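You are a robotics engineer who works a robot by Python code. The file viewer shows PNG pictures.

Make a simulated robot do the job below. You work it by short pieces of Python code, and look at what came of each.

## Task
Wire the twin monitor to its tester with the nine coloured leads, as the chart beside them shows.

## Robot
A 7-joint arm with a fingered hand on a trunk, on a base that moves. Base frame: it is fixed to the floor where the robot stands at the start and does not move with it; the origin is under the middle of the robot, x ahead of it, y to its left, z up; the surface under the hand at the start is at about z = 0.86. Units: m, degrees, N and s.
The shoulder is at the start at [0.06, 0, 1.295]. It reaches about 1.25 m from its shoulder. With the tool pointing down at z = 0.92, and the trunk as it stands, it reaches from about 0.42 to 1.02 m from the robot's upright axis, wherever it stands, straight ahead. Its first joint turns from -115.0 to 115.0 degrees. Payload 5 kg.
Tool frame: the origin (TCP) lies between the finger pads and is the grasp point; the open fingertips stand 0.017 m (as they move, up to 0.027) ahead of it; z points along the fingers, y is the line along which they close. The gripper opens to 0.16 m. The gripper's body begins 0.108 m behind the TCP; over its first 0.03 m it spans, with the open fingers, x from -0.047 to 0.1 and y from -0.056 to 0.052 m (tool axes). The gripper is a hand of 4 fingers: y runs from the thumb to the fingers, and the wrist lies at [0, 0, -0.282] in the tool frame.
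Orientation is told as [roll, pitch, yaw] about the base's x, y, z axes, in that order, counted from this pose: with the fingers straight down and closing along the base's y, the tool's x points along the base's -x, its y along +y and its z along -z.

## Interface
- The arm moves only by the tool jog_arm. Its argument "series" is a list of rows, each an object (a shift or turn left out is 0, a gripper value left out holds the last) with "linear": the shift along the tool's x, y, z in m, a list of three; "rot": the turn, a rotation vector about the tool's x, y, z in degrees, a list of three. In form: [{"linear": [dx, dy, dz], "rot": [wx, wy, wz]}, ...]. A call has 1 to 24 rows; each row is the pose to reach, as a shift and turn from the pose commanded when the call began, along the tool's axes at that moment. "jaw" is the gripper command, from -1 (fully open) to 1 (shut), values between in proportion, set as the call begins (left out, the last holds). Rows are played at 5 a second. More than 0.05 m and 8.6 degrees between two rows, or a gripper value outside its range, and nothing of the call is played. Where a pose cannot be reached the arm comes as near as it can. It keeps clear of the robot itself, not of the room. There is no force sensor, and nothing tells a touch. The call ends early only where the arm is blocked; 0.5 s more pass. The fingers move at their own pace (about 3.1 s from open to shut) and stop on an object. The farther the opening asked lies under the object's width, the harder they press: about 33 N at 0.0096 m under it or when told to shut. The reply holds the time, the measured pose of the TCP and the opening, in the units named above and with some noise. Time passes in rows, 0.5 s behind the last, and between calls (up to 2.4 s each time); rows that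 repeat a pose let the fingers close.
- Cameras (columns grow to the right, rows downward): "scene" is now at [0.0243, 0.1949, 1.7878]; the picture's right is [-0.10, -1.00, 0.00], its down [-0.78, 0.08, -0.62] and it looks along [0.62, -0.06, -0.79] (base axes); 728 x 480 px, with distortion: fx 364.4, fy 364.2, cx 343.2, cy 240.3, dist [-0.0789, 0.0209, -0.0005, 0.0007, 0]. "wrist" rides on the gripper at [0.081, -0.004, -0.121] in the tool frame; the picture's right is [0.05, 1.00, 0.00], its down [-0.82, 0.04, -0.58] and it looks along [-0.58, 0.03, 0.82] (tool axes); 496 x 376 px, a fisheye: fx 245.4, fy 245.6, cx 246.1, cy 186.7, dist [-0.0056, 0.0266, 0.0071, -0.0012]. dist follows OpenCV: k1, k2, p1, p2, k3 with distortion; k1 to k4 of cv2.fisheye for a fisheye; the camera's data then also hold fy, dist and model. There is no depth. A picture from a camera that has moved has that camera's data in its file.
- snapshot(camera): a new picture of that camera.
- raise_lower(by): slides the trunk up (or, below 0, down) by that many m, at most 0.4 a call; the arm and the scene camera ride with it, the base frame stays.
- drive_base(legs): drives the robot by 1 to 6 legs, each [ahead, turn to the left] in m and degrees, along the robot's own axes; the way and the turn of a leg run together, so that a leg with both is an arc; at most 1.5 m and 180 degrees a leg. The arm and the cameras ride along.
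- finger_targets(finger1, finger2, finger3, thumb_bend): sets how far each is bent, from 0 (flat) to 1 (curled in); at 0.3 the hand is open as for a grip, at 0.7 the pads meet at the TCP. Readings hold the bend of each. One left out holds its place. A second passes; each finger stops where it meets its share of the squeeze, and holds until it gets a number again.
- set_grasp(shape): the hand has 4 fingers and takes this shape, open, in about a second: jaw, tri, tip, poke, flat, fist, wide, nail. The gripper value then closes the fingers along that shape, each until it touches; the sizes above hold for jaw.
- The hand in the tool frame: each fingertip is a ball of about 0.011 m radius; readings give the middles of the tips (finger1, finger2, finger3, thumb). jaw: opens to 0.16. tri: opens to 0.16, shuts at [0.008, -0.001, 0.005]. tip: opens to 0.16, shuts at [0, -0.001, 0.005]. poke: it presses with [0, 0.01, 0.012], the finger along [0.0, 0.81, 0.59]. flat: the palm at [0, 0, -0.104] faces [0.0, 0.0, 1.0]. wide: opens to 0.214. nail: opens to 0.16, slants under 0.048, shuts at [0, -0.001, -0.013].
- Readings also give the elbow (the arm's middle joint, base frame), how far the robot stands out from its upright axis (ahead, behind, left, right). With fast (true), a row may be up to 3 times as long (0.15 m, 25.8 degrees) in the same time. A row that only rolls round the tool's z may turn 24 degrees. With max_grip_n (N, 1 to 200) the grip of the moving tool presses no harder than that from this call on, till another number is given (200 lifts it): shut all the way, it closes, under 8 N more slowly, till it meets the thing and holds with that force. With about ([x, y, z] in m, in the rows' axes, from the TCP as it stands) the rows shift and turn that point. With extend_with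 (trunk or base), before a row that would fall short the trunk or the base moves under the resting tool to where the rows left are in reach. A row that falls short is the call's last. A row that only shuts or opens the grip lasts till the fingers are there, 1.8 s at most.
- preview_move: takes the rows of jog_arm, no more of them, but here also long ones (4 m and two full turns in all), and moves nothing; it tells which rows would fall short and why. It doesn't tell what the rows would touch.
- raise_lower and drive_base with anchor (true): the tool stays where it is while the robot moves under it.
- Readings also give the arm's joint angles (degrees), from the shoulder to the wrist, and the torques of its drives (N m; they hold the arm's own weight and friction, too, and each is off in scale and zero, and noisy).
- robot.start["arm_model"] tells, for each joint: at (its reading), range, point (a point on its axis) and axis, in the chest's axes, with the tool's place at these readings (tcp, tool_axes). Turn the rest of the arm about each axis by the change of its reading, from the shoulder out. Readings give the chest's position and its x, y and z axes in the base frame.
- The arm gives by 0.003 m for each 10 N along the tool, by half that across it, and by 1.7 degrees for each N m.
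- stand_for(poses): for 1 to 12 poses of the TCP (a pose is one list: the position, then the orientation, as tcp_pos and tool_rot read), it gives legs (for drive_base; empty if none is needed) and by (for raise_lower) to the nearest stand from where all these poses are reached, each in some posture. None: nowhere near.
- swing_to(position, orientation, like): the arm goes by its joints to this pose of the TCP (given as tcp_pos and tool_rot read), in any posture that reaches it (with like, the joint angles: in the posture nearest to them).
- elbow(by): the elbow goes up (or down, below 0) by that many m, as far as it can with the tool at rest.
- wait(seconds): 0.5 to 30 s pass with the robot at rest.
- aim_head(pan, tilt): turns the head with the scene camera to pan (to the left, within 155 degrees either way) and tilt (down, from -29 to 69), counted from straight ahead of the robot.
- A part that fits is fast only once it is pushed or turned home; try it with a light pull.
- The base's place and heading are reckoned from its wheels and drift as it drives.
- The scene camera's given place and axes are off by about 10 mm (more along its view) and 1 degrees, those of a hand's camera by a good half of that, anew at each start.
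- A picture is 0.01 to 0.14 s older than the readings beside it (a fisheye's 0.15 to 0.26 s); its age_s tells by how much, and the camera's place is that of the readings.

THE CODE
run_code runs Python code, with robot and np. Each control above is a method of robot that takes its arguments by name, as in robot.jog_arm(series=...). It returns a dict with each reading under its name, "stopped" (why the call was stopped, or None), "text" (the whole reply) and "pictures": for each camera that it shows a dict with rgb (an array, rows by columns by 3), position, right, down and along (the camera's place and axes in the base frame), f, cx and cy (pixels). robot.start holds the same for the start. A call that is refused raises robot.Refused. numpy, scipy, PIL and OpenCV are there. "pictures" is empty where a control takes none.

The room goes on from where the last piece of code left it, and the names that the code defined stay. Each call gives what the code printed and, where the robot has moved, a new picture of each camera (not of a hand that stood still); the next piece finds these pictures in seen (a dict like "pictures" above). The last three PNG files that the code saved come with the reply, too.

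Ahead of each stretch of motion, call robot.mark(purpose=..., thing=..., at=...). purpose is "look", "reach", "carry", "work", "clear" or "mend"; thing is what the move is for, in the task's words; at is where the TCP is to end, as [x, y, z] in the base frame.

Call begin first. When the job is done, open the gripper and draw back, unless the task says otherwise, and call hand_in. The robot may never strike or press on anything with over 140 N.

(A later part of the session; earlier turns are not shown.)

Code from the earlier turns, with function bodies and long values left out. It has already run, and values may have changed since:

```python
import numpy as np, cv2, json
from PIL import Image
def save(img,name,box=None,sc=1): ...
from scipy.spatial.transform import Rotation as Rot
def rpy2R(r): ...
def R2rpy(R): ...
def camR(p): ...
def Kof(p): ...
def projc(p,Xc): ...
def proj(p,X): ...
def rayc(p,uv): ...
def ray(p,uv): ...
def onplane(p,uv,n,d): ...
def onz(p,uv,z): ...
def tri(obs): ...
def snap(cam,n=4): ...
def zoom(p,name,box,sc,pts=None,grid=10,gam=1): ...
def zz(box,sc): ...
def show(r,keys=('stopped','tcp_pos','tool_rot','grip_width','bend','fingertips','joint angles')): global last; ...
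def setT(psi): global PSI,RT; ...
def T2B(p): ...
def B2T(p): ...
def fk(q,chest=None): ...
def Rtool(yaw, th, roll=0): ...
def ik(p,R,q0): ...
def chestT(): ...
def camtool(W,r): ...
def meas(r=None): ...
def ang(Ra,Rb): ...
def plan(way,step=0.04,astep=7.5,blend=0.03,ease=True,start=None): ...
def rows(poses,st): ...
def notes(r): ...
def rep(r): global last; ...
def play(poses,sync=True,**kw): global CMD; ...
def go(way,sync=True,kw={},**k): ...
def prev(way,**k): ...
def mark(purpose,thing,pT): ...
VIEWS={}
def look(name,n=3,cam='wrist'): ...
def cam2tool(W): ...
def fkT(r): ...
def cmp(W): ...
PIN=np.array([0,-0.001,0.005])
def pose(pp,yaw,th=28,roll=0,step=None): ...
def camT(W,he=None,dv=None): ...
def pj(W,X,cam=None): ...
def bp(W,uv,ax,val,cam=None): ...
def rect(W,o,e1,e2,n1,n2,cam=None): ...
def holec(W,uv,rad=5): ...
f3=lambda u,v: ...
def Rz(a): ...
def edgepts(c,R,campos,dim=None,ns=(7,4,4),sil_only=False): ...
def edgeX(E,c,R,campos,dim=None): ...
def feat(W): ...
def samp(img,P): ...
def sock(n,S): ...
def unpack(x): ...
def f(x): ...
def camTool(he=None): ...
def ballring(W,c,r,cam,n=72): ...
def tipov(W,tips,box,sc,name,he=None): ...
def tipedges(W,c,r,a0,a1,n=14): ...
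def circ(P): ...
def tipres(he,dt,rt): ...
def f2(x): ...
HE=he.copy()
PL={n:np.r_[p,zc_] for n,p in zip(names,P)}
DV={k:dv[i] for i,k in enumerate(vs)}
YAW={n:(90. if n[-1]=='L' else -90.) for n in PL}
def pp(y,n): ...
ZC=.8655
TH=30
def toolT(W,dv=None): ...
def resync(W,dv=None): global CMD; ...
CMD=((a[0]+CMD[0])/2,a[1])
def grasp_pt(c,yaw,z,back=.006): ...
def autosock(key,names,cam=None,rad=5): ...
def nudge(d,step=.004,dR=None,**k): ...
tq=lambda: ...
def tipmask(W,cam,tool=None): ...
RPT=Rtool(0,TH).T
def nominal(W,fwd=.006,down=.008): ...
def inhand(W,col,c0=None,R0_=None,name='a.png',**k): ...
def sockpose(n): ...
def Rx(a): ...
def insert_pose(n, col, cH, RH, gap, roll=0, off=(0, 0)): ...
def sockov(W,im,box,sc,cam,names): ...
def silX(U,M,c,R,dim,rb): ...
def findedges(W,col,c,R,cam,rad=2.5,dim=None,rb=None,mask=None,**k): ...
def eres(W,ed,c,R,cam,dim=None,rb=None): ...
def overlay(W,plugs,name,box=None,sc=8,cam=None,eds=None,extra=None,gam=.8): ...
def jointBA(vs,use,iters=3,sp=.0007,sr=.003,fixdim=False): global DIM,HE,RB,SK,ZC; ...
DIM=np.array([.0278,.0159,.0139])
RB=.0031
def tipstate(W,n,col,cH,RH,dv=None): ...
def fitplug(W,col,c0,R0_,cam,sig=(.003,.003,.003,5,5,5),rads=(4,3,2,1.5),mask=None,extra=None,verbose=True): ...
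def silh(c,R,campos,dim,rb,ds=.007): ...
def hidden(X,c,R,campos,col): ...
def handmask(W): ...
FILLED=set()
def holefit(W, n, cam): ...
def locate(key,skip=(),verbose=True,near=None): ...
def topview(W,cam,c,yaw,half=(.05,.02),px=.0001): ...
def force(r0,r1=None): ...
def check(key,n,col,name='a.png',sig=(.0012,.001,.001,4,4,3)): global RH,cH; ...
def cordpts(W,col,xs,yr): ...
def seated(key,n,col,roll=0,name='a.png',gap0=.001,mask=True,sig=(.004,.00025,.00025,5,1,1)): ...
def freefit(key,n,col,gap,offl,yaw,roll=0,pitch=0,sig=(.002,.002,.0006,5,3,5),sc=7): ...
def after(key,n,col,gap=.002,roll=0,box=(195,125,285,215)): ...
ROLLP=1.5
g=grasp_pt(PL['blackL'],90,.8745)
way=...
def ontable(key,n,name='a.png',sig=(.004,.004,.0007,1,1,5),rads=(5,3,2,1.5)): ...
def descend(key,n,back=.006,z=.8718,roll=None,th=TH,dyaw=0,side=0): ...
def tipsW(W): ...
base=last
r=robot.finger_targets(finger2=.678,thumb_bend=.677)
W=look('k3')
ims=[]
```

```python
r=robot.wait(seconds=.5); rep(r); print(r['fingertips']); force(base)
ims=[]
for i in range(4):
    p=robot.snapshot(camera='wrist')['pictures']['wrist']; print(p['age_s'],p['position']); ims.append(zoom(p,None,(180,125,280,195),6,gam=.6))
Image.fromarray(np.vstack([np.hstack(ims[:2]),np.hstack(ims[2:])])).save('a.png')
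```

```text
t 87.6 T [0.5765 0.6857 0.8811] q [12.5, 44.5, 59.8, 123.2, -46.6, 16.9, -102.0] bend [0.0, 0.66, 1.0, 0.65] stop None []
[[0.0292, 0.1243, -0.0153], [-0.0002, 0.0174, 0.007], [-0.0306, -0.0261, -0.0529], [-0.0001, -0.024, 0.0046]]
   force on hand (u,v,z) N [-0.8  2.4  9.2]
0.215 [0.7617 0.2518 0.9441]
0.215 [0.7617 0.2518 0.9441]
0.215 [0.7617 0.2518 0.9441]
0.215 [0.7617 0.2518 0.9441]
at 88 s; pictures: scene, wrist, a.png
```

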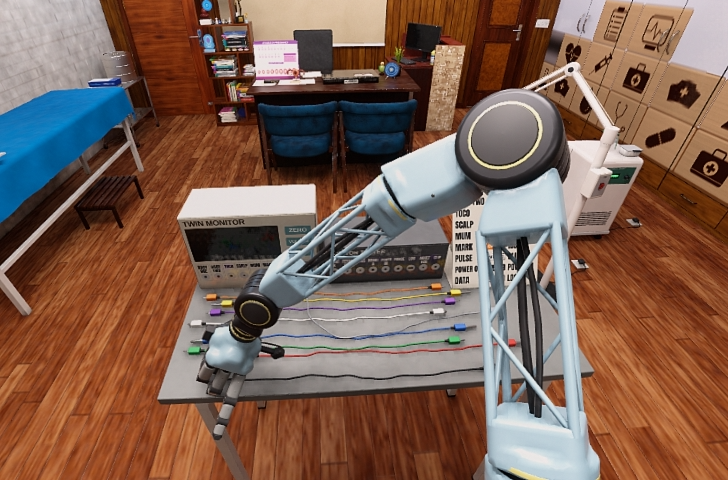

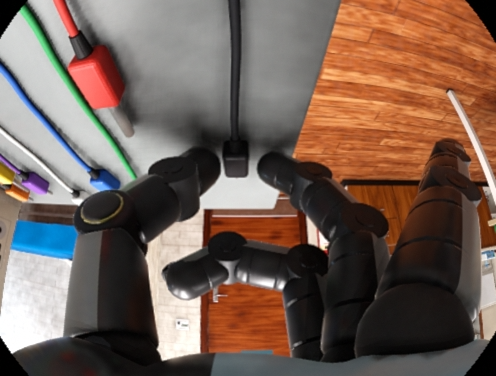

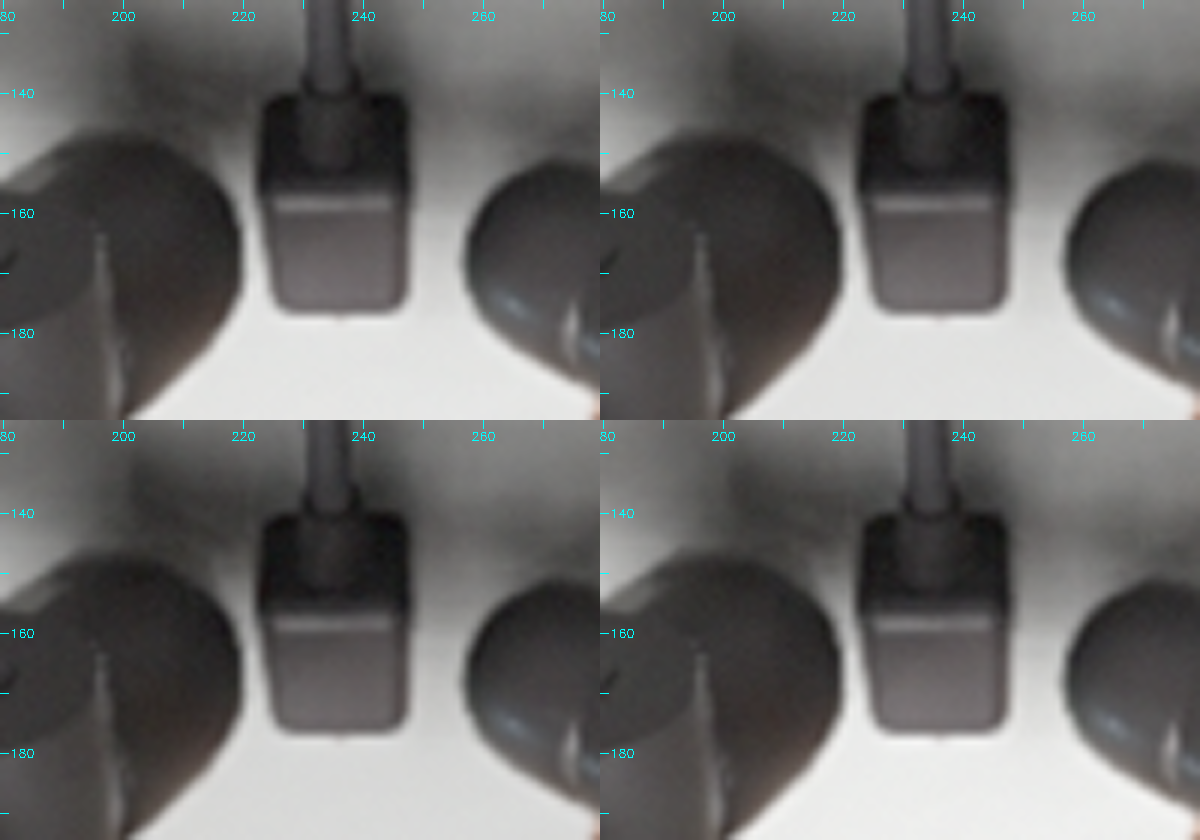

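```python
go([(CMD[0]+[0,0,.003],CMD[1],.002)],sync=False,ease=False); force(base); print(last['fingertips'])
W=look('k4',1); print('tips',tipsW(W)); zoom(W,'a.png',(180,125,280,195),10,gam=.6)
```

```text
t 88.5 T [0.5757 0.6864 0.8817] q [12.8, 44.7, 60.3, 123.1, -46.3, 17.4, -102.2] bend [0.0, 0.67, 1.0, 0.66] stop None []
   err mm [-2.0809 -0.9997  2.5452] deg 0.16
   force on hand (u,v,z) N [0.1 1.8 1.8]
[[0.0292, 0.1243, -0.0153], [-0.0003, 0.017, 0.007], [-0.0306, -0.0261, -0.0529], [-0.0001, -0.0249, 0.0063]]
tips [[0.5592 0.6906 0.8764]
 [0.6011 0.6887 0.8759]]
at 89 s; pictures: scene, wrist, a.png
```

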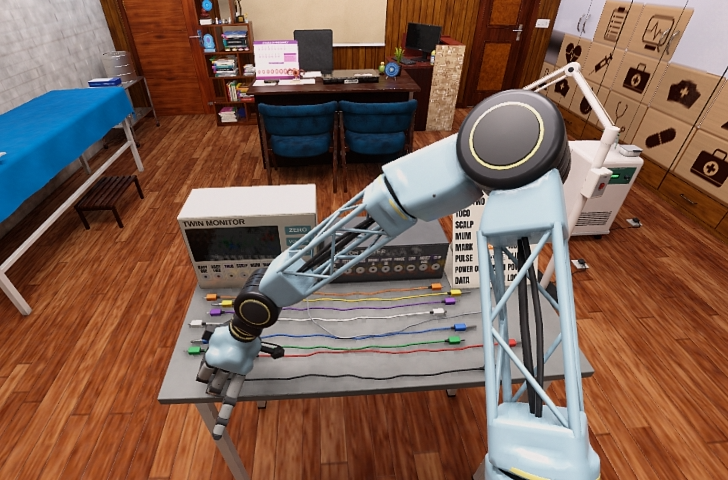

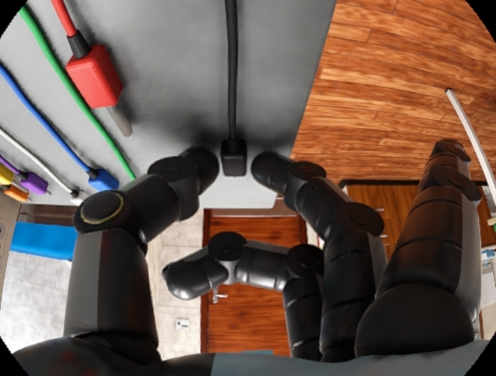

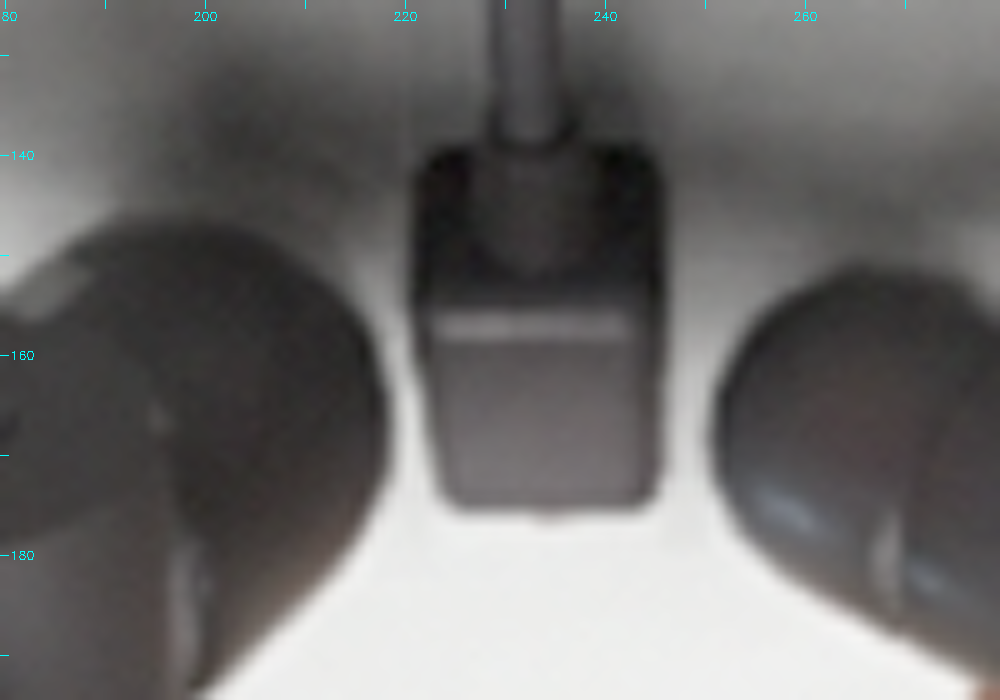

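```python
def rot_about(pt_tool,dRw,d=(0,0,0)):
    p,R=CMD; w=p+R@np.array(pt_tool); R2=dRw@R; return (w+np.array(d)-R2@np.array(pt_tool),R2)
ax=Rz(YAW['blackL'])[:,0]
t=rot_about([0,-.025,.005],Rot.from_rotvec(ax*np.radians(-3.5)).as_matrix())
go([t],sync=False,ease=False); force(base)
r=robot.finger_targets(finger2=.706,thumb_bend=.652); rep(r); print(r['fingertips']); force(base)
W=look('k5',1); print('tips',tipsW(W)); i1=zoom(W,None,(180,125,280,195),8,gam=.6)
mark('carry','black lead, left plug to POWER OUT',CMD[0]+[0,0,.03])
go([(CMD[0]+[0,0,.025],CMD[1],.007)],sync=False); print(last['fingertips'])
W=look('k6'); i2=zoom(W,None,(180,125,280,195),8,gam=.6); Image.fromarray(np.hstack([i1,i2])).save('b.png')
cH,RH=inhand(W,'black',*nominal(W,.006,.009),sig=(.002,.002,.002,8,4,3))
```

```text
t 89.2 T [0.5754 0.687  0.8805] q [9.5, 40.8, 56.0, 124.8, -48.7, 12.7, -99.4] bend [0.0, 0.67, 1.0, 0.67] stop None []
   err mm [-2.1246 -0.3759  2.8736] deg 0.22
   force on hand (u,v,z) N [-5.3  3.   8.7]
t 90.3 T [0.5773 0.6883 0.881 ] q [9.4, 41.0, 55.9, 124.7, -48.7, 12.8, -99.5] bend [0.0, 0.7, 1.0, 0.62] stop None []
[[0.0292, 0.1243, -0.0153], [-0.0006, 0.0115, 0.0062], [-0.0306, -0.0261, -0.0529], [0.0, -0.033, 0.0058]]
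   force on hand (u,v,z) N [-0.3  0.9  4.2]
tips [[0.5682 0.6907 0.8742]
 [0.6126 0.6884 0.8758]]
t 91.8 T [0.5763 0.6872 0.9041] q [12.7, 40.8, 60.6, 124.2, -46.7, 16.3, -100.9] bend [0.0, 0.7, 1.0, 0.64] stop None []
   err mm [-1.2262 -0.169   1.4736] deg 0.36
[[0.0292, 0.1243, -0.0153], [-0.0006, 0.0115, 0.0062], [-0.0306, -0.0261, -0.0529], [-0.0005, -0.0285, 0.0057]]
fit black n 5 res 0.29 d mm [-0.6 -0.5  1.6] deg [12.7  1.8  3.7] tip sd [1.5 1.5 2.4]
  centre from pinch (plug axes) mm [ 5.1523 -1.7636 -7.3655] roll,pitch,yaw vs nominal [12.7  1.4  3.8]
at 92 s; pictures: scene, wrist, b.png, a.png
```

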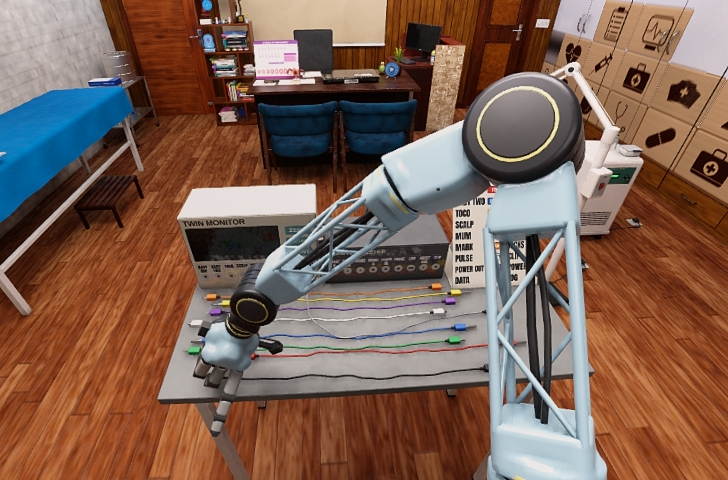

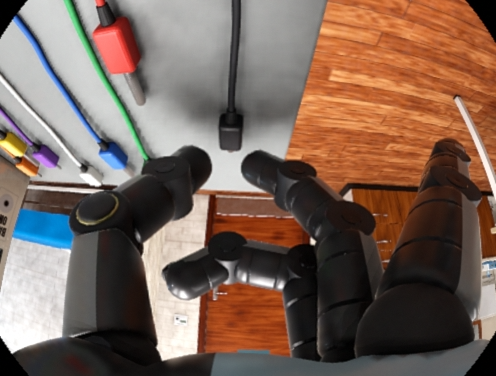

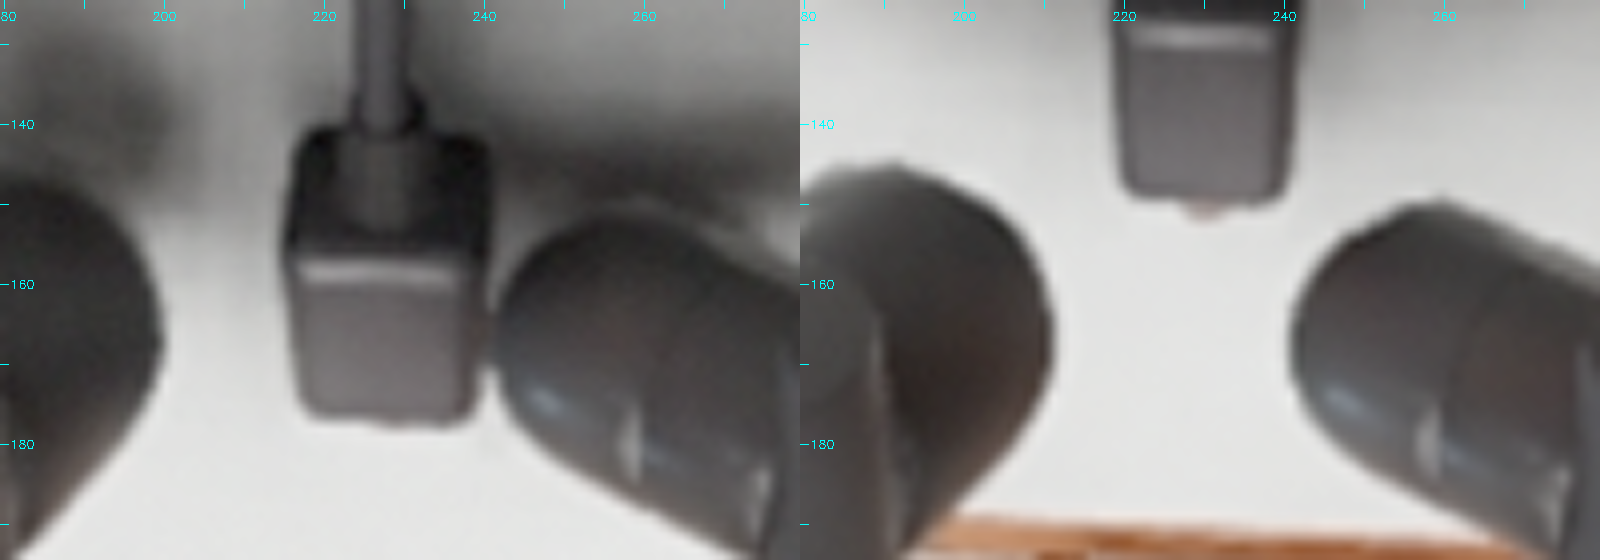

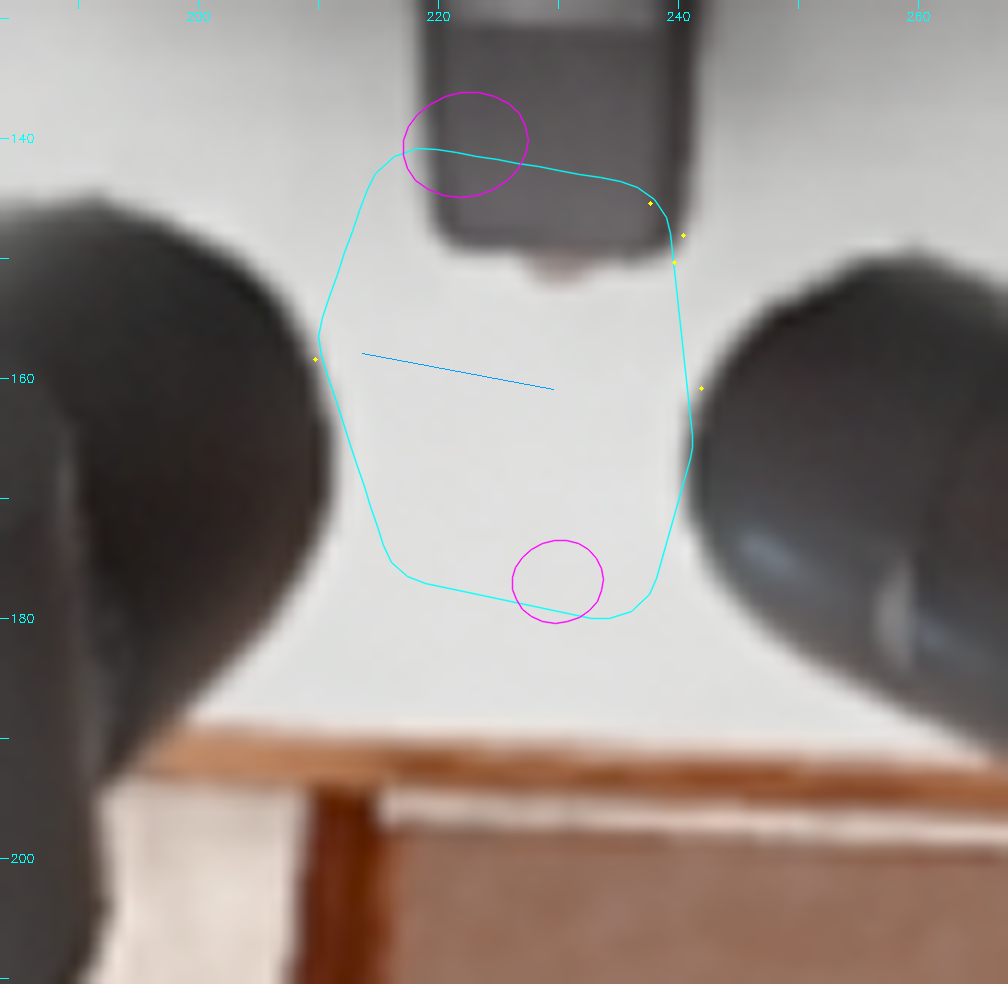

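```python
mark('mend','black lead, left plug (new grip)',CMD[0]-[0,0,.025])
r=robot.set_grasp(shape='nail'); rep(r); print(r['fingertips'],r['grip_width'])
r=robot.jog_arm(series=[{'linear':[0,0,0]}],jaw=0.66); rep(r); print(r['fingertips'],r['grip_width'])
W=look('k7'); print('tips',tipsW(W)); zoom(W,'a.png',(100,90,400,260),5,gam=.5)
```

```text
t 92.7 T [0.5763 0.6872 0.9039] q [12.7, 40.8, 60.6, 124.2, -46.7, 16.3, -100.9] bend [0.01, 0.31, 0.11, 0.31] stop None []
[[0.0306, 0.1241, -0.0135], [-0.0007, 0.0887, 0.0063], [-0.0299, 0.1142, -0.0066], [0.0003, -0.0891, 0.0058]] 0.1591
t 95.8 T [0.5764 0.6873 0.9038] q [12.7, 40.8, 60.6, 124.2, -46.7, 16.3, -100.9] bend [0.02, 0.68, 0.02, 0.53] stop None []
[[0.0302, 0.1233, -0.0124], [0.0007, 0.024, -0.0116], [-0.03, 0.1244, -0.015], [-0.0001, -0.0263, -0.0144]] 0.0285
tips [[0.5516 0.6821 0.9114]
 [0.6017 0.6797 0.9157]]
at 96 s; pictures: scene, wrist, a.png
```

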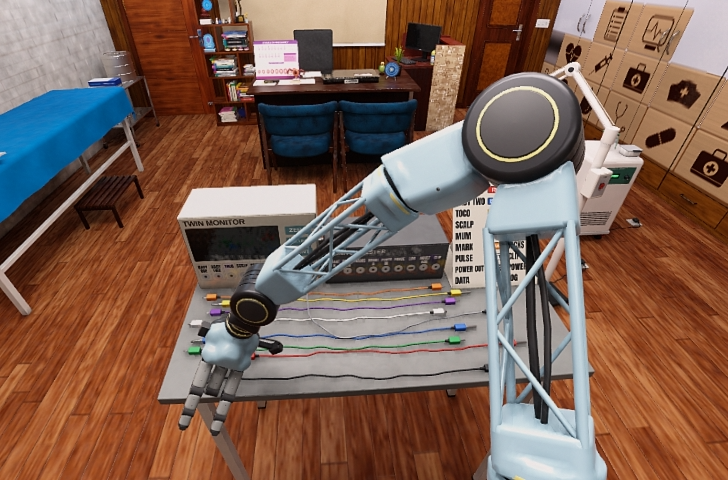

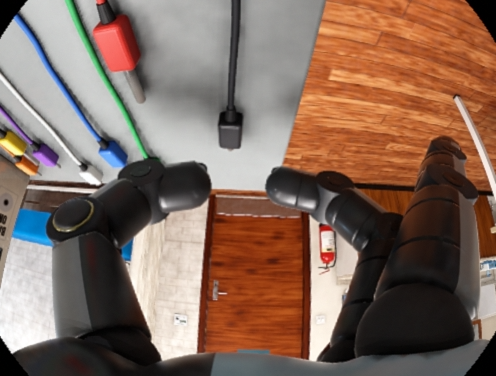

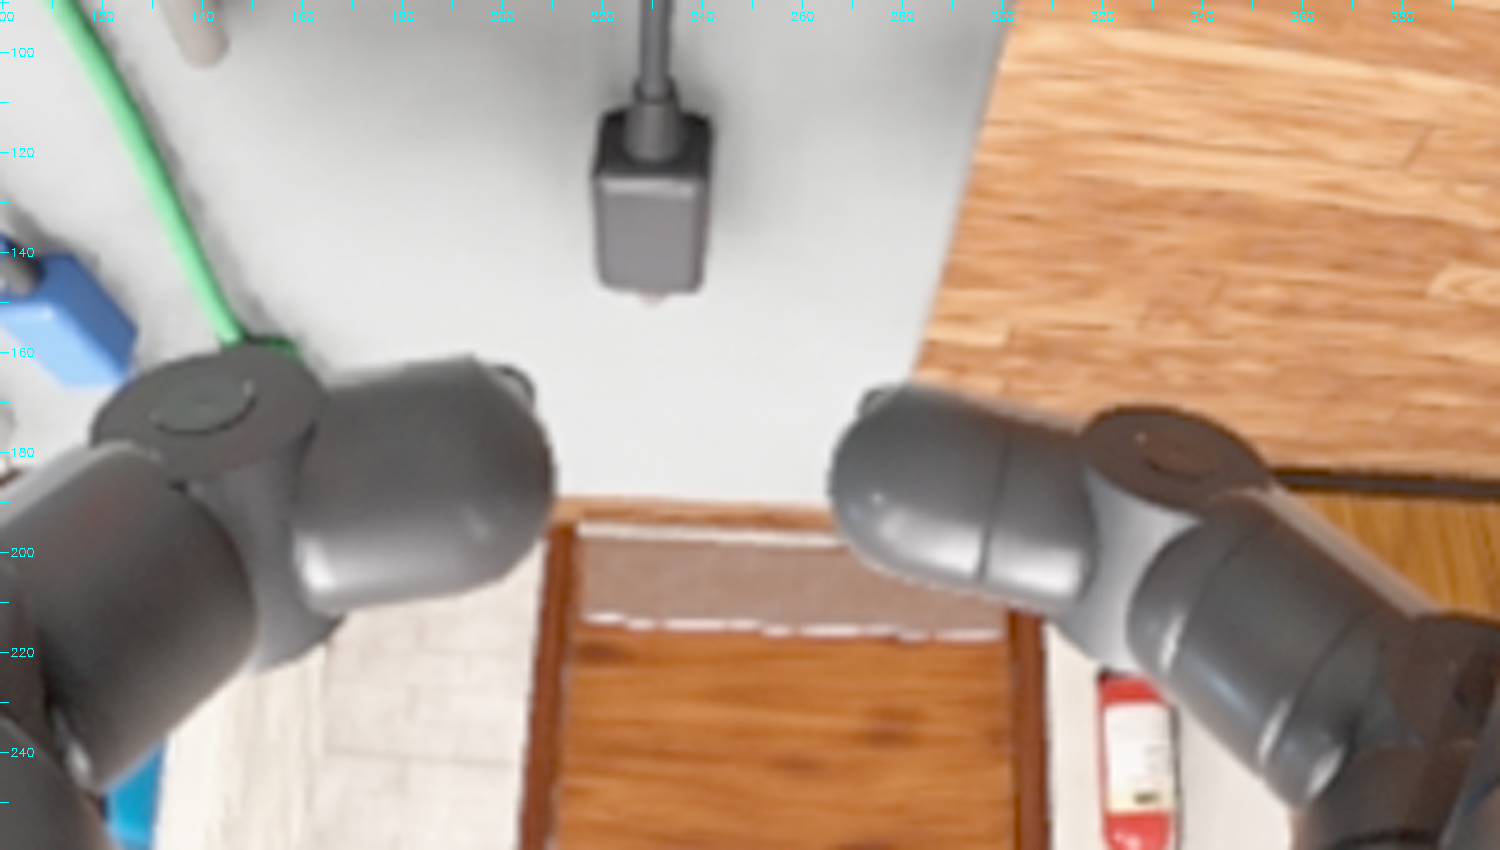

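```python
def jw(w): return float(1-2*w/.16)
W=VIEWS['k6']; DV['k6']=np.zeros(6); ontable('k6','blackL',name='b.png')
r=robot.set_grasp(shape='tip'); rep(r)
resync(VIEWS['k7'])
g=grasp_pt(PL['blackL'],YAW['blackL'],.8755)
r=play([CMD]*6+plan([pose(g+[0,0,.009],YAW['blackL'],TH,-1,step=.004)]),sync=False,jaw=jw(.026),max_grip_n=6); print(r['fingertips'],r['grip_width'])
W=look('k8'); print('tips',tipsW(W)); ontable('k8','blackL',sig=(.002,.002,.0007,1,1,3),rads=(3,2,1.5))
```

```text
fit black n 27 res 0.17 d mm [ 1.3 -3.4  0.3] deg [-0.3 -0.3 -8.4] tip sd [0.9 0.6 0.6]
   blackL [0.5813 0.6985 0.8651] 79.8 pinch [0.5772 0.6901 0.8985] tool-CMD [-1.5  0.2  0.1] 0.35
t 96.7 T [0.5764 0.6873 0.9038] q [12.7, 40.8, 60.6, 124.2, -46.7, 16.3, -100.9] bend [0.02, 0.31, 0.02, 0.32] stop None []
t 102.4 T [0.5779 0.6909 0.8893] q [4.1, 35.4, 50.0, 125.8, -46.3, 8.6, -90.8] bend [0.02, 0.64, 0.01, 0.64] stop None []
   err mm [-0.8876  0.5757  0.488 ] deg 0.36
[[0.03, 0.1229, -0.013], [0.0005, 0.0229, 0.0056], [-0.0308, 0.1251, -0.015], [-0.0005, -0.026, 0.0056]] 0.025
tips [[0.5585 0.6984 0.883 ]
 [0.6068 0.6907 0.8845]]
fit black n 13 res 0.25 d mm [ 0.1 -0.6  0.5] deg [-0.2 -0.8 -4.2] tip sd [0.9 1.1 0.6]
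   blackL [0.5819 0.6985 0.8654] 75.5 pinch [0.582  0.6943 0.8843] tool-CMD [ 1.7  1.7 -0.2] 0.29
at 102 s; pictures: scene, wrist, b.png, a.png
```

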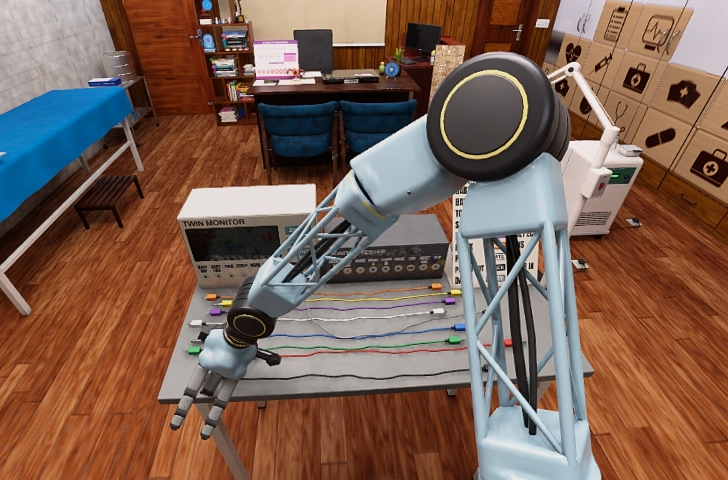

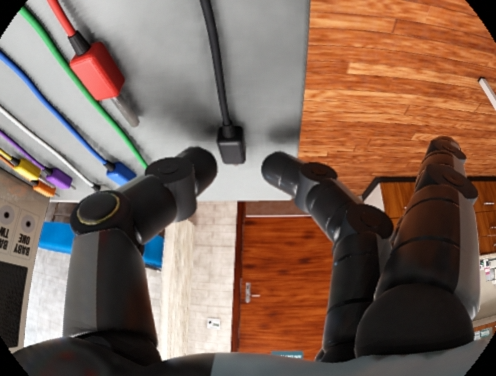

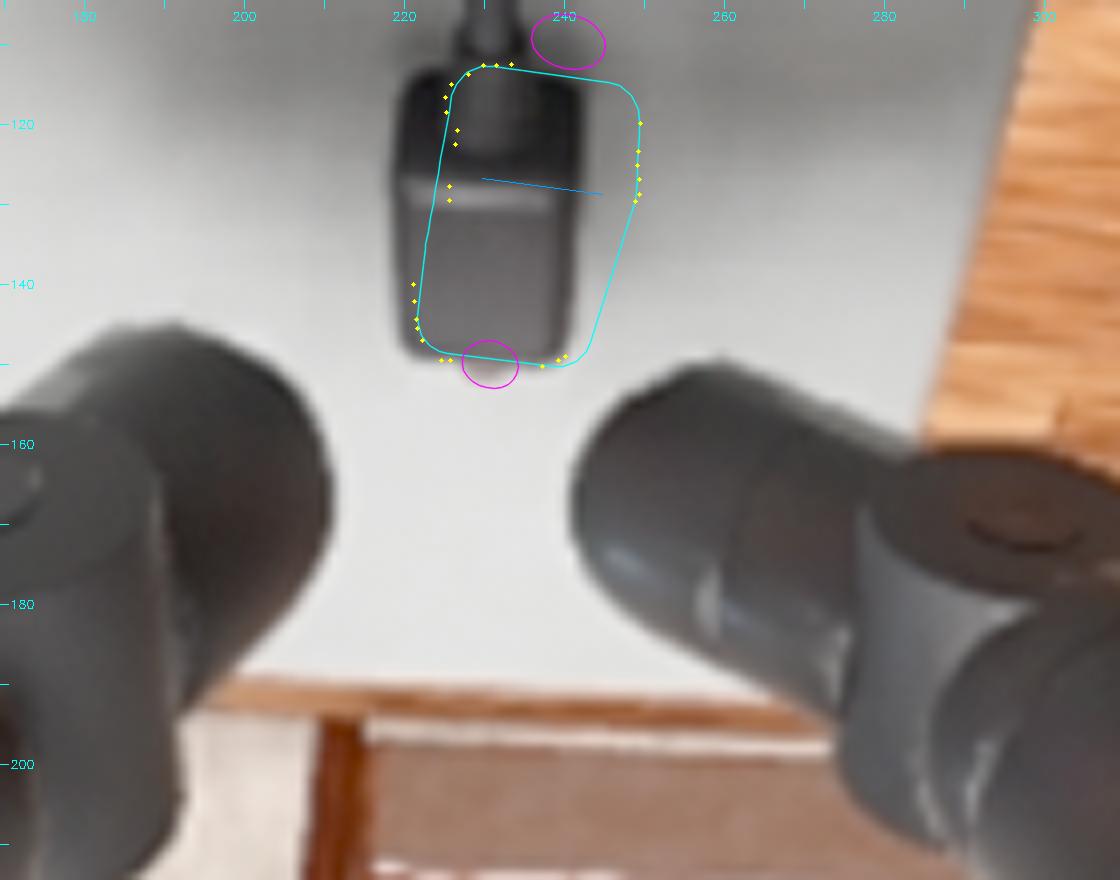

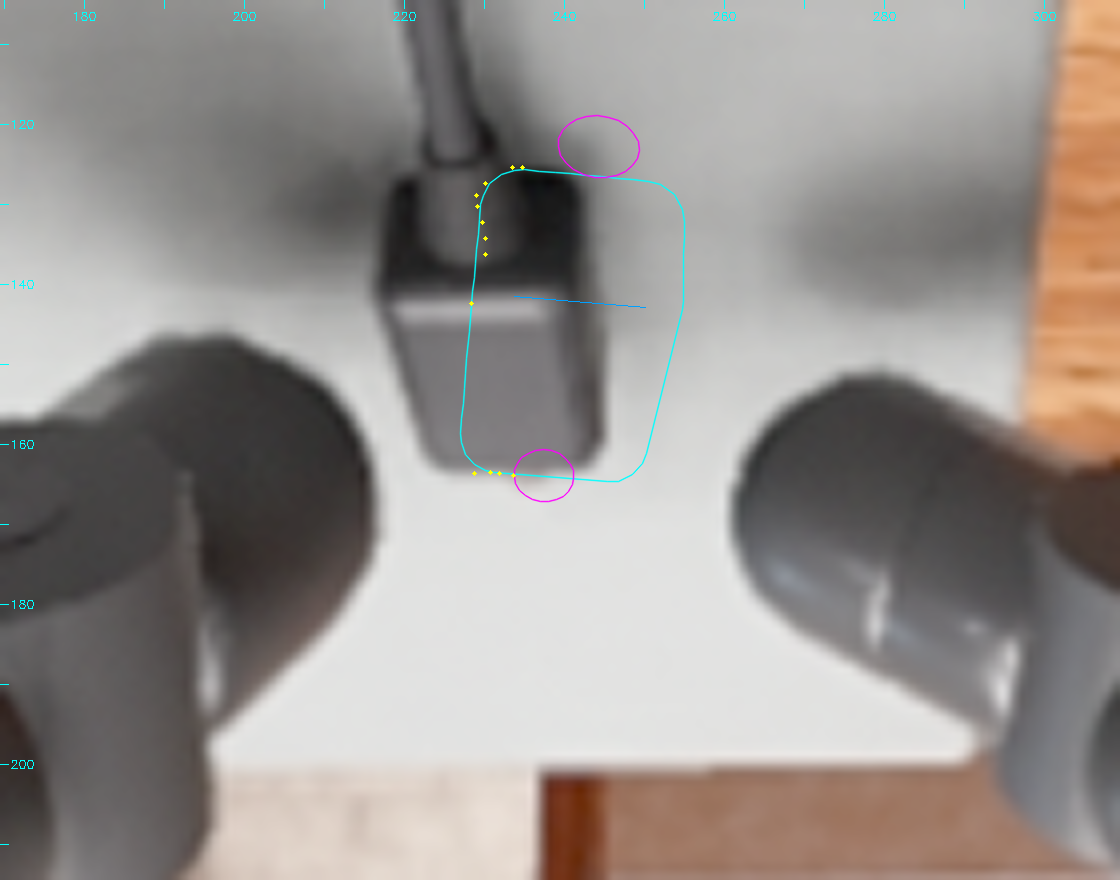

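```python
def score(W,col,c,R,cam,mask,sm):
    U,M=silh(c,R,cam[0],DIM,RB,ds=.012); X=silX(U,M,c,R,DIM,RB); uv=pj(W,X,cam); n=pj(W,X+M@R.T*.001,cam)-uv; n/=np.linalg.norm(n,axis=1)[:,None]
    ok=(uv[:,0]>3)&(uv[:,0]<492)&(uv[:,1]>3)&(uv[:,1]<372)
    if ok.sum()<6: return 0
    uv,n=uv[ok],n[ok]; ii=uv.round().astype(int); vis=mask[ii[:,1],ii[:,0]]==0 if mask is not None else np.ones(len(uv),bool)
    a=(uv+1.5*n).astype(np.float32); b=(uv-1.5*n).astype(np.float32)
    A=cv2.remap(sm,a[:,0][None],a[:,1][None],cv2.INTER_LINEAR)[0]; B=cv2.remap(sm,b[:,0][None],b[:,1][None],cv2.INTER_LINEAR)[0]
    g=np.sqrt(np.minimum(np.linalg.norm(A-B,axis=1),30)); return (g*vis).sum()/(vis.sum()+.25*(~vis).sum()+.5*(~ok).sum()+2)
def search(W,col,c0,R0_,cam,rng_,n=900,mask=None,seed=0):
    rs=np.random.RandomState(seed); sm=cv2.GaussianBlur(feat(W),(0,0),.8); sg=np.r_[rng_[:3],np.radians(rng_[3:])]
    P=lambda x:(c0+R0_@x[:3],R0_@Rot.from_rotvec(x[3:]).as_matrix()); f=lambda x:score(W,col,*P(x),cam,mask,sm)-.06*((x/sg)**2).sum()
    X=rs.uniform(-1,1,(n,6))*sg; X[0]=0; s=np.array([f(x) for x in X])
    for sc in(.25,.12,.06):
        top=X[np.argsort(-s)[:12]]; Y=np.repeat(top,20,0)+rs.randn(240,6)*sg*sc; X=np.r_[top,Y]; s=np.array([f(x) for x in X])
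    return P(X[s.argmax()])
def ontable(key,n,name='a.png',rng_=(.008,.008,1e-5,.01,.01,14),box=None):
    W=VIEWS[key]; dv=DV.setdefault(key,np.zeros(6)); cam=camT(W,HE,dv); m=tipmask(W,None)
    c,R=search(W,n[:-1],np.r_[PL[n][:2],ZC],Rz(YAW[n]),cam,rng_,mask=m)
    c,R,ed=fitplug(W,n[:-1],c,R,cam,sig=(.003,.003,.0007,1,1,5),mask=m,rads=(2.5,2,1.5))
    PL[n]=c; YAW[n]=np.degrees(np.arctan2(R[1,0],R[0,0])); a=toolT(W,dv); pin=a[0]+a[1]@PIN
    print('  ',n,c,round(YAW[n],1),'pinch',pin,'tool-CMD',((a[0]-CMD[0])*1000).round(1),round(ang(a[1],CMD[1]),2))
    if name:
        if box is None: u,v=pj(W,c,cam)[0].round().astype(int); box=(max(0,u-75),max(0,v-50),min(496,u+75),min(376,v+65))
        overlay(W,[(n[:-1],c,R)],name,box,7,cam,[ed],gam=.6)
    return c,R
def inhand(W,col,c0=None,R0_=None,name='a.png',rng_=None,**k):
    if c0 is None: c0,R0_=nominal(W)
    m=tipmask(W,None)
    if rng_ is not None: c0,R0_=search(W,col,c0,R0_,camTool(),rng_,mask=m)
    c,R,ed=fitplug(W,col,c0,R0_,camTool(),mask=m,**k)
    T=np.array(W['rd']['fingertips']); mm=(T[1]+T[3])/2
    print('  centre from pinch (plug axes) mm',(R.T@(c-mm)*1000).round(1),'rpy in hand',Rot.from_matrix(RPT.T@R).as_euler('xyz',degrees=True).round(1),'tip dist',round((T[1,1]-T[3,1])*1000,1))
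    if name: overlay(W,[(col,c,R)],name,None,11,camTool(),[ed],gam=.6)
    return c,R
YAW['blackL']=88
import time; t0=time.time(); ontable('k8','blackL'); print(time.time()-t0)
```

```text
fit black n 52 res 0.08 d mm [-0.5  0.1  0.4] deg [ 0.1 -0.4 -1.1] tip sd [0.6 0.1 0.3]
   blackL [0.5874 0.6973 0.8652] 86.3 pinch [0.582  0.6943 0.8843] tool-CMD [ 1.7  1.7 -0.2] 0.29
4.198101282119751
at 102 s; pictures: a.png
```

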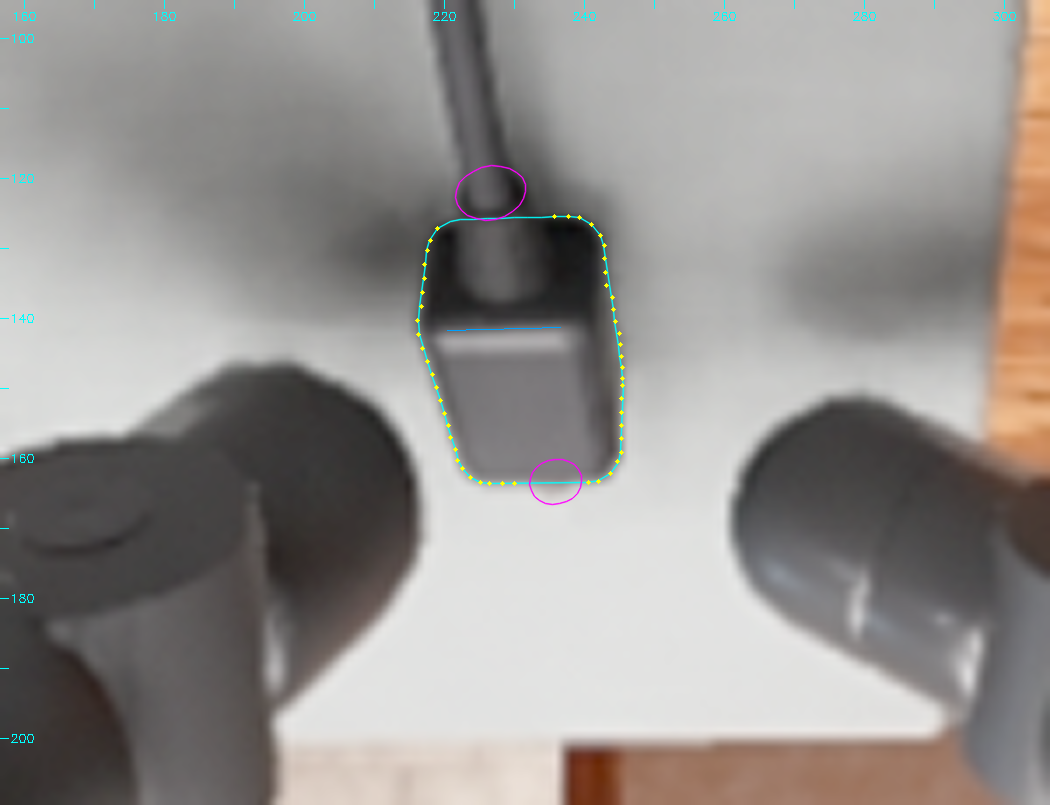

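```python
ROLLP=-1
base=last
descend('k8','blackL',back=.0065,z=.8738,dyaw=2); force(base)
W=look('k9',1); print('tips',tipsW(W))
r=play([CMD],sync=False,jaw=1,max_grip_n=6); print(r['fingertips'],r['grip_width']); force(base)
W=look('k10',1); print('tips',tipsW(W)); i1=zoom(W,None,(190,125,290,195),8,gam=.6)
mark('carry','black lead, left plug to POWER OUT',CMD[0]+[0,0,.03])
go([(CMD[0]+[0,0,.025],CMD[1],.007)],sync=False); print(last['fingertips'],last['grip_width'])
W=look('k11'); i2=zoom(W,None,(190,125,290,195),8,gam=.6); Image.fromarray(np.hstack([i1,i2])).save('b.png')
cH,RH=inhand(W,'black',*nominal(W,.0065,.0095),rng_=(.002,.002,.002,10,4,5),sig=(.002,.002,.002,8,4,3))
```

```text
t 103.6 T [0.5848 0.6862 0.8791] q [11.3, 43.3, 58.1, 123.3, -48.4, 15.5, -100.8] bend [0.02, 0.64, 0.01, 0.64] stop None []
   err mm [-1.0219 -2.1086  0.988 ] deg 0.25
   force on hand (u,v,z) N [ 5.5  5.6 -9.9]
tips [[0.5627 0.6893 0.8742]
 [0.6105 0.6869 0.8768]]
t 105.1 T [0.5843 0.6863 0.8791] q [11.2, 43.1, 57.9, 123.4, -48.5, 15.3, -100.6] bend [0.15, 0.67, 0.14, 0.68] stop None []
   err mm [-1.6024 -2.0531  0.988 ] deg 0.19
[[0.0298, 0.1068, -0.0011], [0.0004, 0.0157, 0.0055], [-0.0298, 0.1106, -0.0033], [-0.0002, -0.0181, 0.0041]] 0.0107
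   force on hand (u,v,z) N [ 3.5  3.  -3.9]
tips [[0.5698 0.6902 0.8744]
 [0.6036 0.6889 0.8765]]
t 106.8 T [0.5847 0.6851 0.904 ] q [14.2, 42.9, 62.4, 122.9, -46.6, 18.8, -102.4] bend [0.11, 0.67, 0.14, 0.67] stop None []
   err mm [-1.133  -3.2695  0.888 ] deg 0.36
[[0.0296, 0.112, -0.005], [0.0004, 0.017, 0.0068], [-0.0298, 0.1106, -0.0033], [0.0, -0.0192, 0.0041]] 0.0112
fit black n 31 res 0.07 d mm [ 0.6 -0.3 -0.6] deg [-4.   0.9 -1.4] tip sd [1.  0.3 0.4]
  centre from pinch (plug axes) mm [ 7.5  1.6 -9.5] rpy in hand [-1.8 -0.7 -3.6] tip dist 36.2
at 107 s; pictures: scene, wrist, b.png, a.png
```

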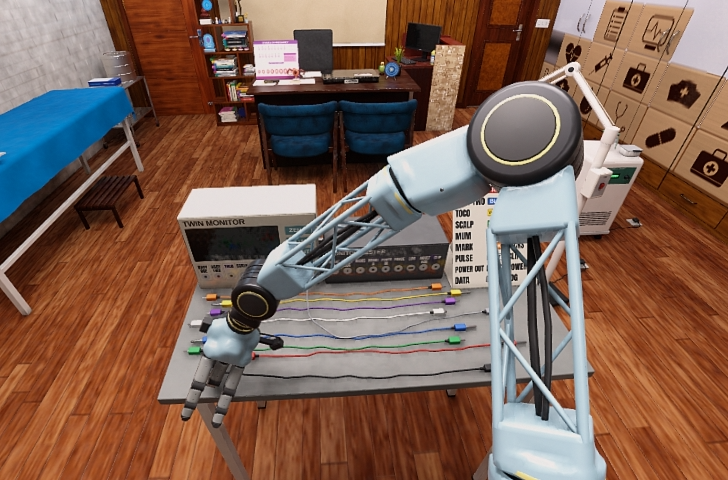

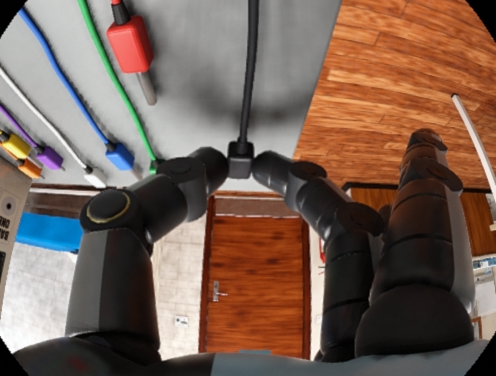

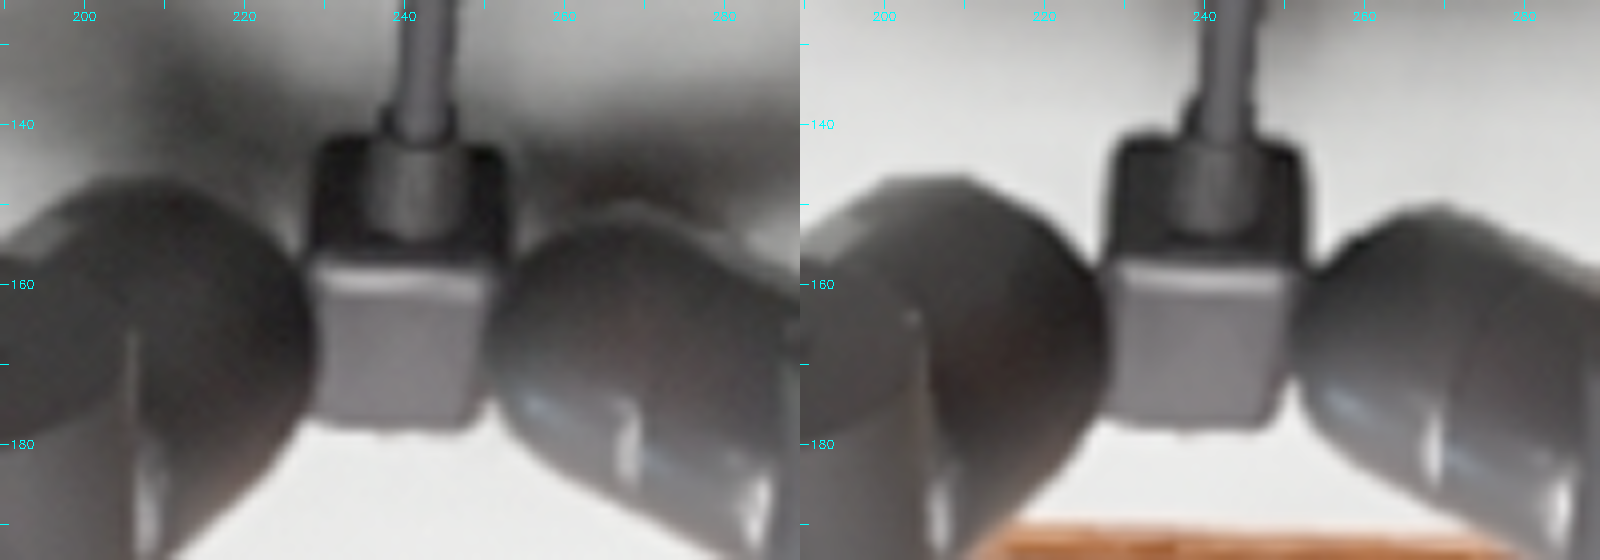

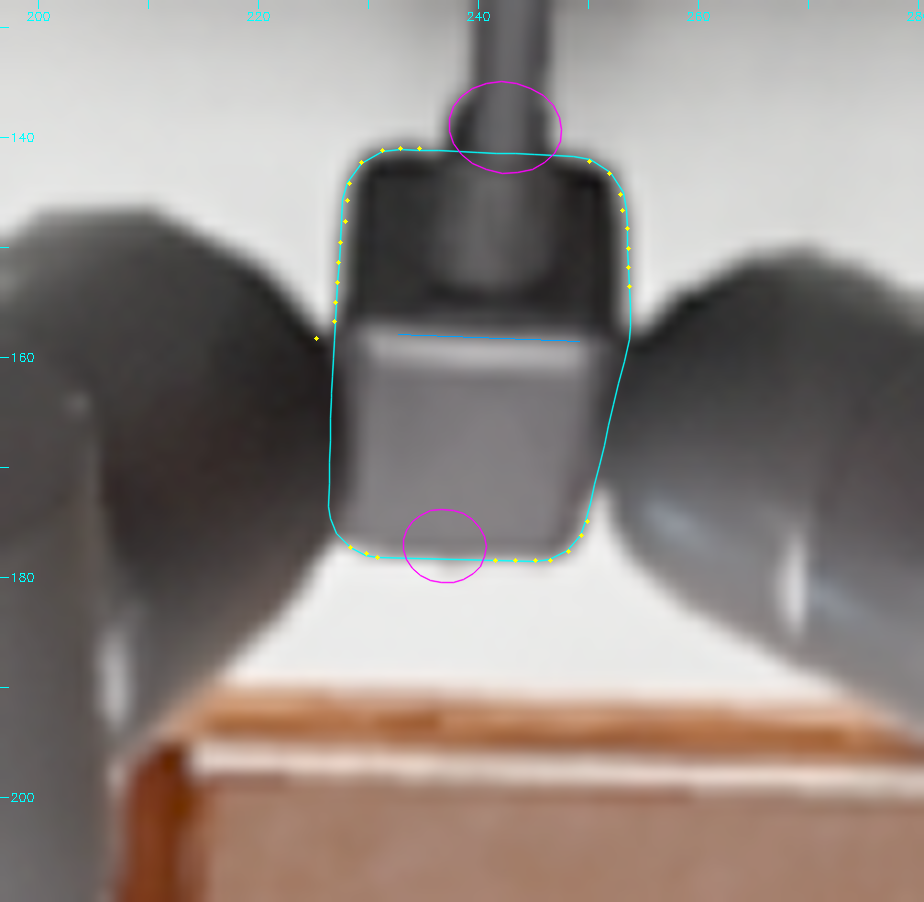

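```python
resync(W)
def handroll(RH): return Rot.from_matrix(RPT.T@RH).as_euler('xyz',degrees=True)[0]
PR=-17+handroll(RH)
tgt=insert_pose('M7','black',cH,RH,.005,roll=PR); mid=insert_pose('M7','black',cH,RH,.03,roll=PR,off=(0,.008))
way=[((0.62,0.66,0.945),Rtool(70,TH)),((0.745,0.535,0.95),Rtool(10,TH,-12)),(mid[0],mid[1],.02),(tgt[0],tgt[1],.009)]
prev(way)
mark('carry','black lead, left plug to POWER OUT',tgt[0]); go(way,sync=False,step=.035); base=last; print(last['fingertips'])
def check(key,n,col,name='a.png',sig=(.0012,.0012,.0012,5,4,3),rng_=(.0015,.002,.0015,8,4,4)):
    global cH,RH
    W=look(key); dv=locate(key,skip=[n]); a=toolT(W,dv); print('tool-CMD',((a[0]-CMD[0])*1000).round(1),round(ang(a[1],CMD[1]),2),'tips',W['rd']['fingertips'])
    cH,RH=inhand(W,col,cH,RH,sig=sig,name=None,rng_=rng_,rads=(2.5,2,1.5)); d,e=tipstate(W,n,col,cH,RH,dv)
    overlay(W,[(col,cH,RH)],name,None,11,camTool(),[findedges(W,col,cH,RH,camTool(),1.5,mask=tipmask(W,None))],extra=(camT(W,HE,dv),[n]),gam=.6); return d,e
d,e=check('k12','M7','black')
```

```text
19 rows
every row is in reach
fingertips at the last pose, as now bent (base frame): [[0.987, 0.214, 0.885], [0.982, 0.119, 0.916], [1.039, 0.2, 0.911], [0.968, 0.088, 0.929]]
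t 111.6 T [0.8342 0.5162 0.9267] q [-25.3, 33.4, 7.8, 104.6, -57.7, 37.6, -20.2] bend [0.12, 0.67, 0.16, 0.67] stop None []
   err mm [-0.4478 -0.0806  1.8325] deg 0.15
[[0.03, 0.111, -0.0029], [0.0003, 0.017, 0.0065], [-0.0293, 0.1084, -0.0033], [0.0, -0.0192, 0.0041]]
locate ['T0', 'T1', 'T2', 'T3'] dv [-0.1  0.4 -0.6  0.5  2.   1.1] res px 0.06
tool-CMD [ 0.2  0.4 -0.1] 0.1 tips [[0.03, 0.111, -0.0029], [0.0003, 0.017, 0.0065], [-0.0293, 0.1084, -0.0033], [0.0, -0.0192, 0.0041]]
fit black n 34 res 0.1 d mm [-0.2 -0.1  0.4] deg [ 4.6 -1.6  0.4] tip sd [0.7 0.4 0.4]
  centre from pinch (plug axes) mm [ 7.4  1.5 -9.9] rpy in hand [ 1.1 -2.9 -0.3] tip dist 36.2
tip - socket (in,left,up) mm [-4.7  2.9  0.4] roll,pitch,yaw [-15.8  -1.2   3.9] body gap 14.2
at 112 s; pictures: scene, wrist, a.png
```

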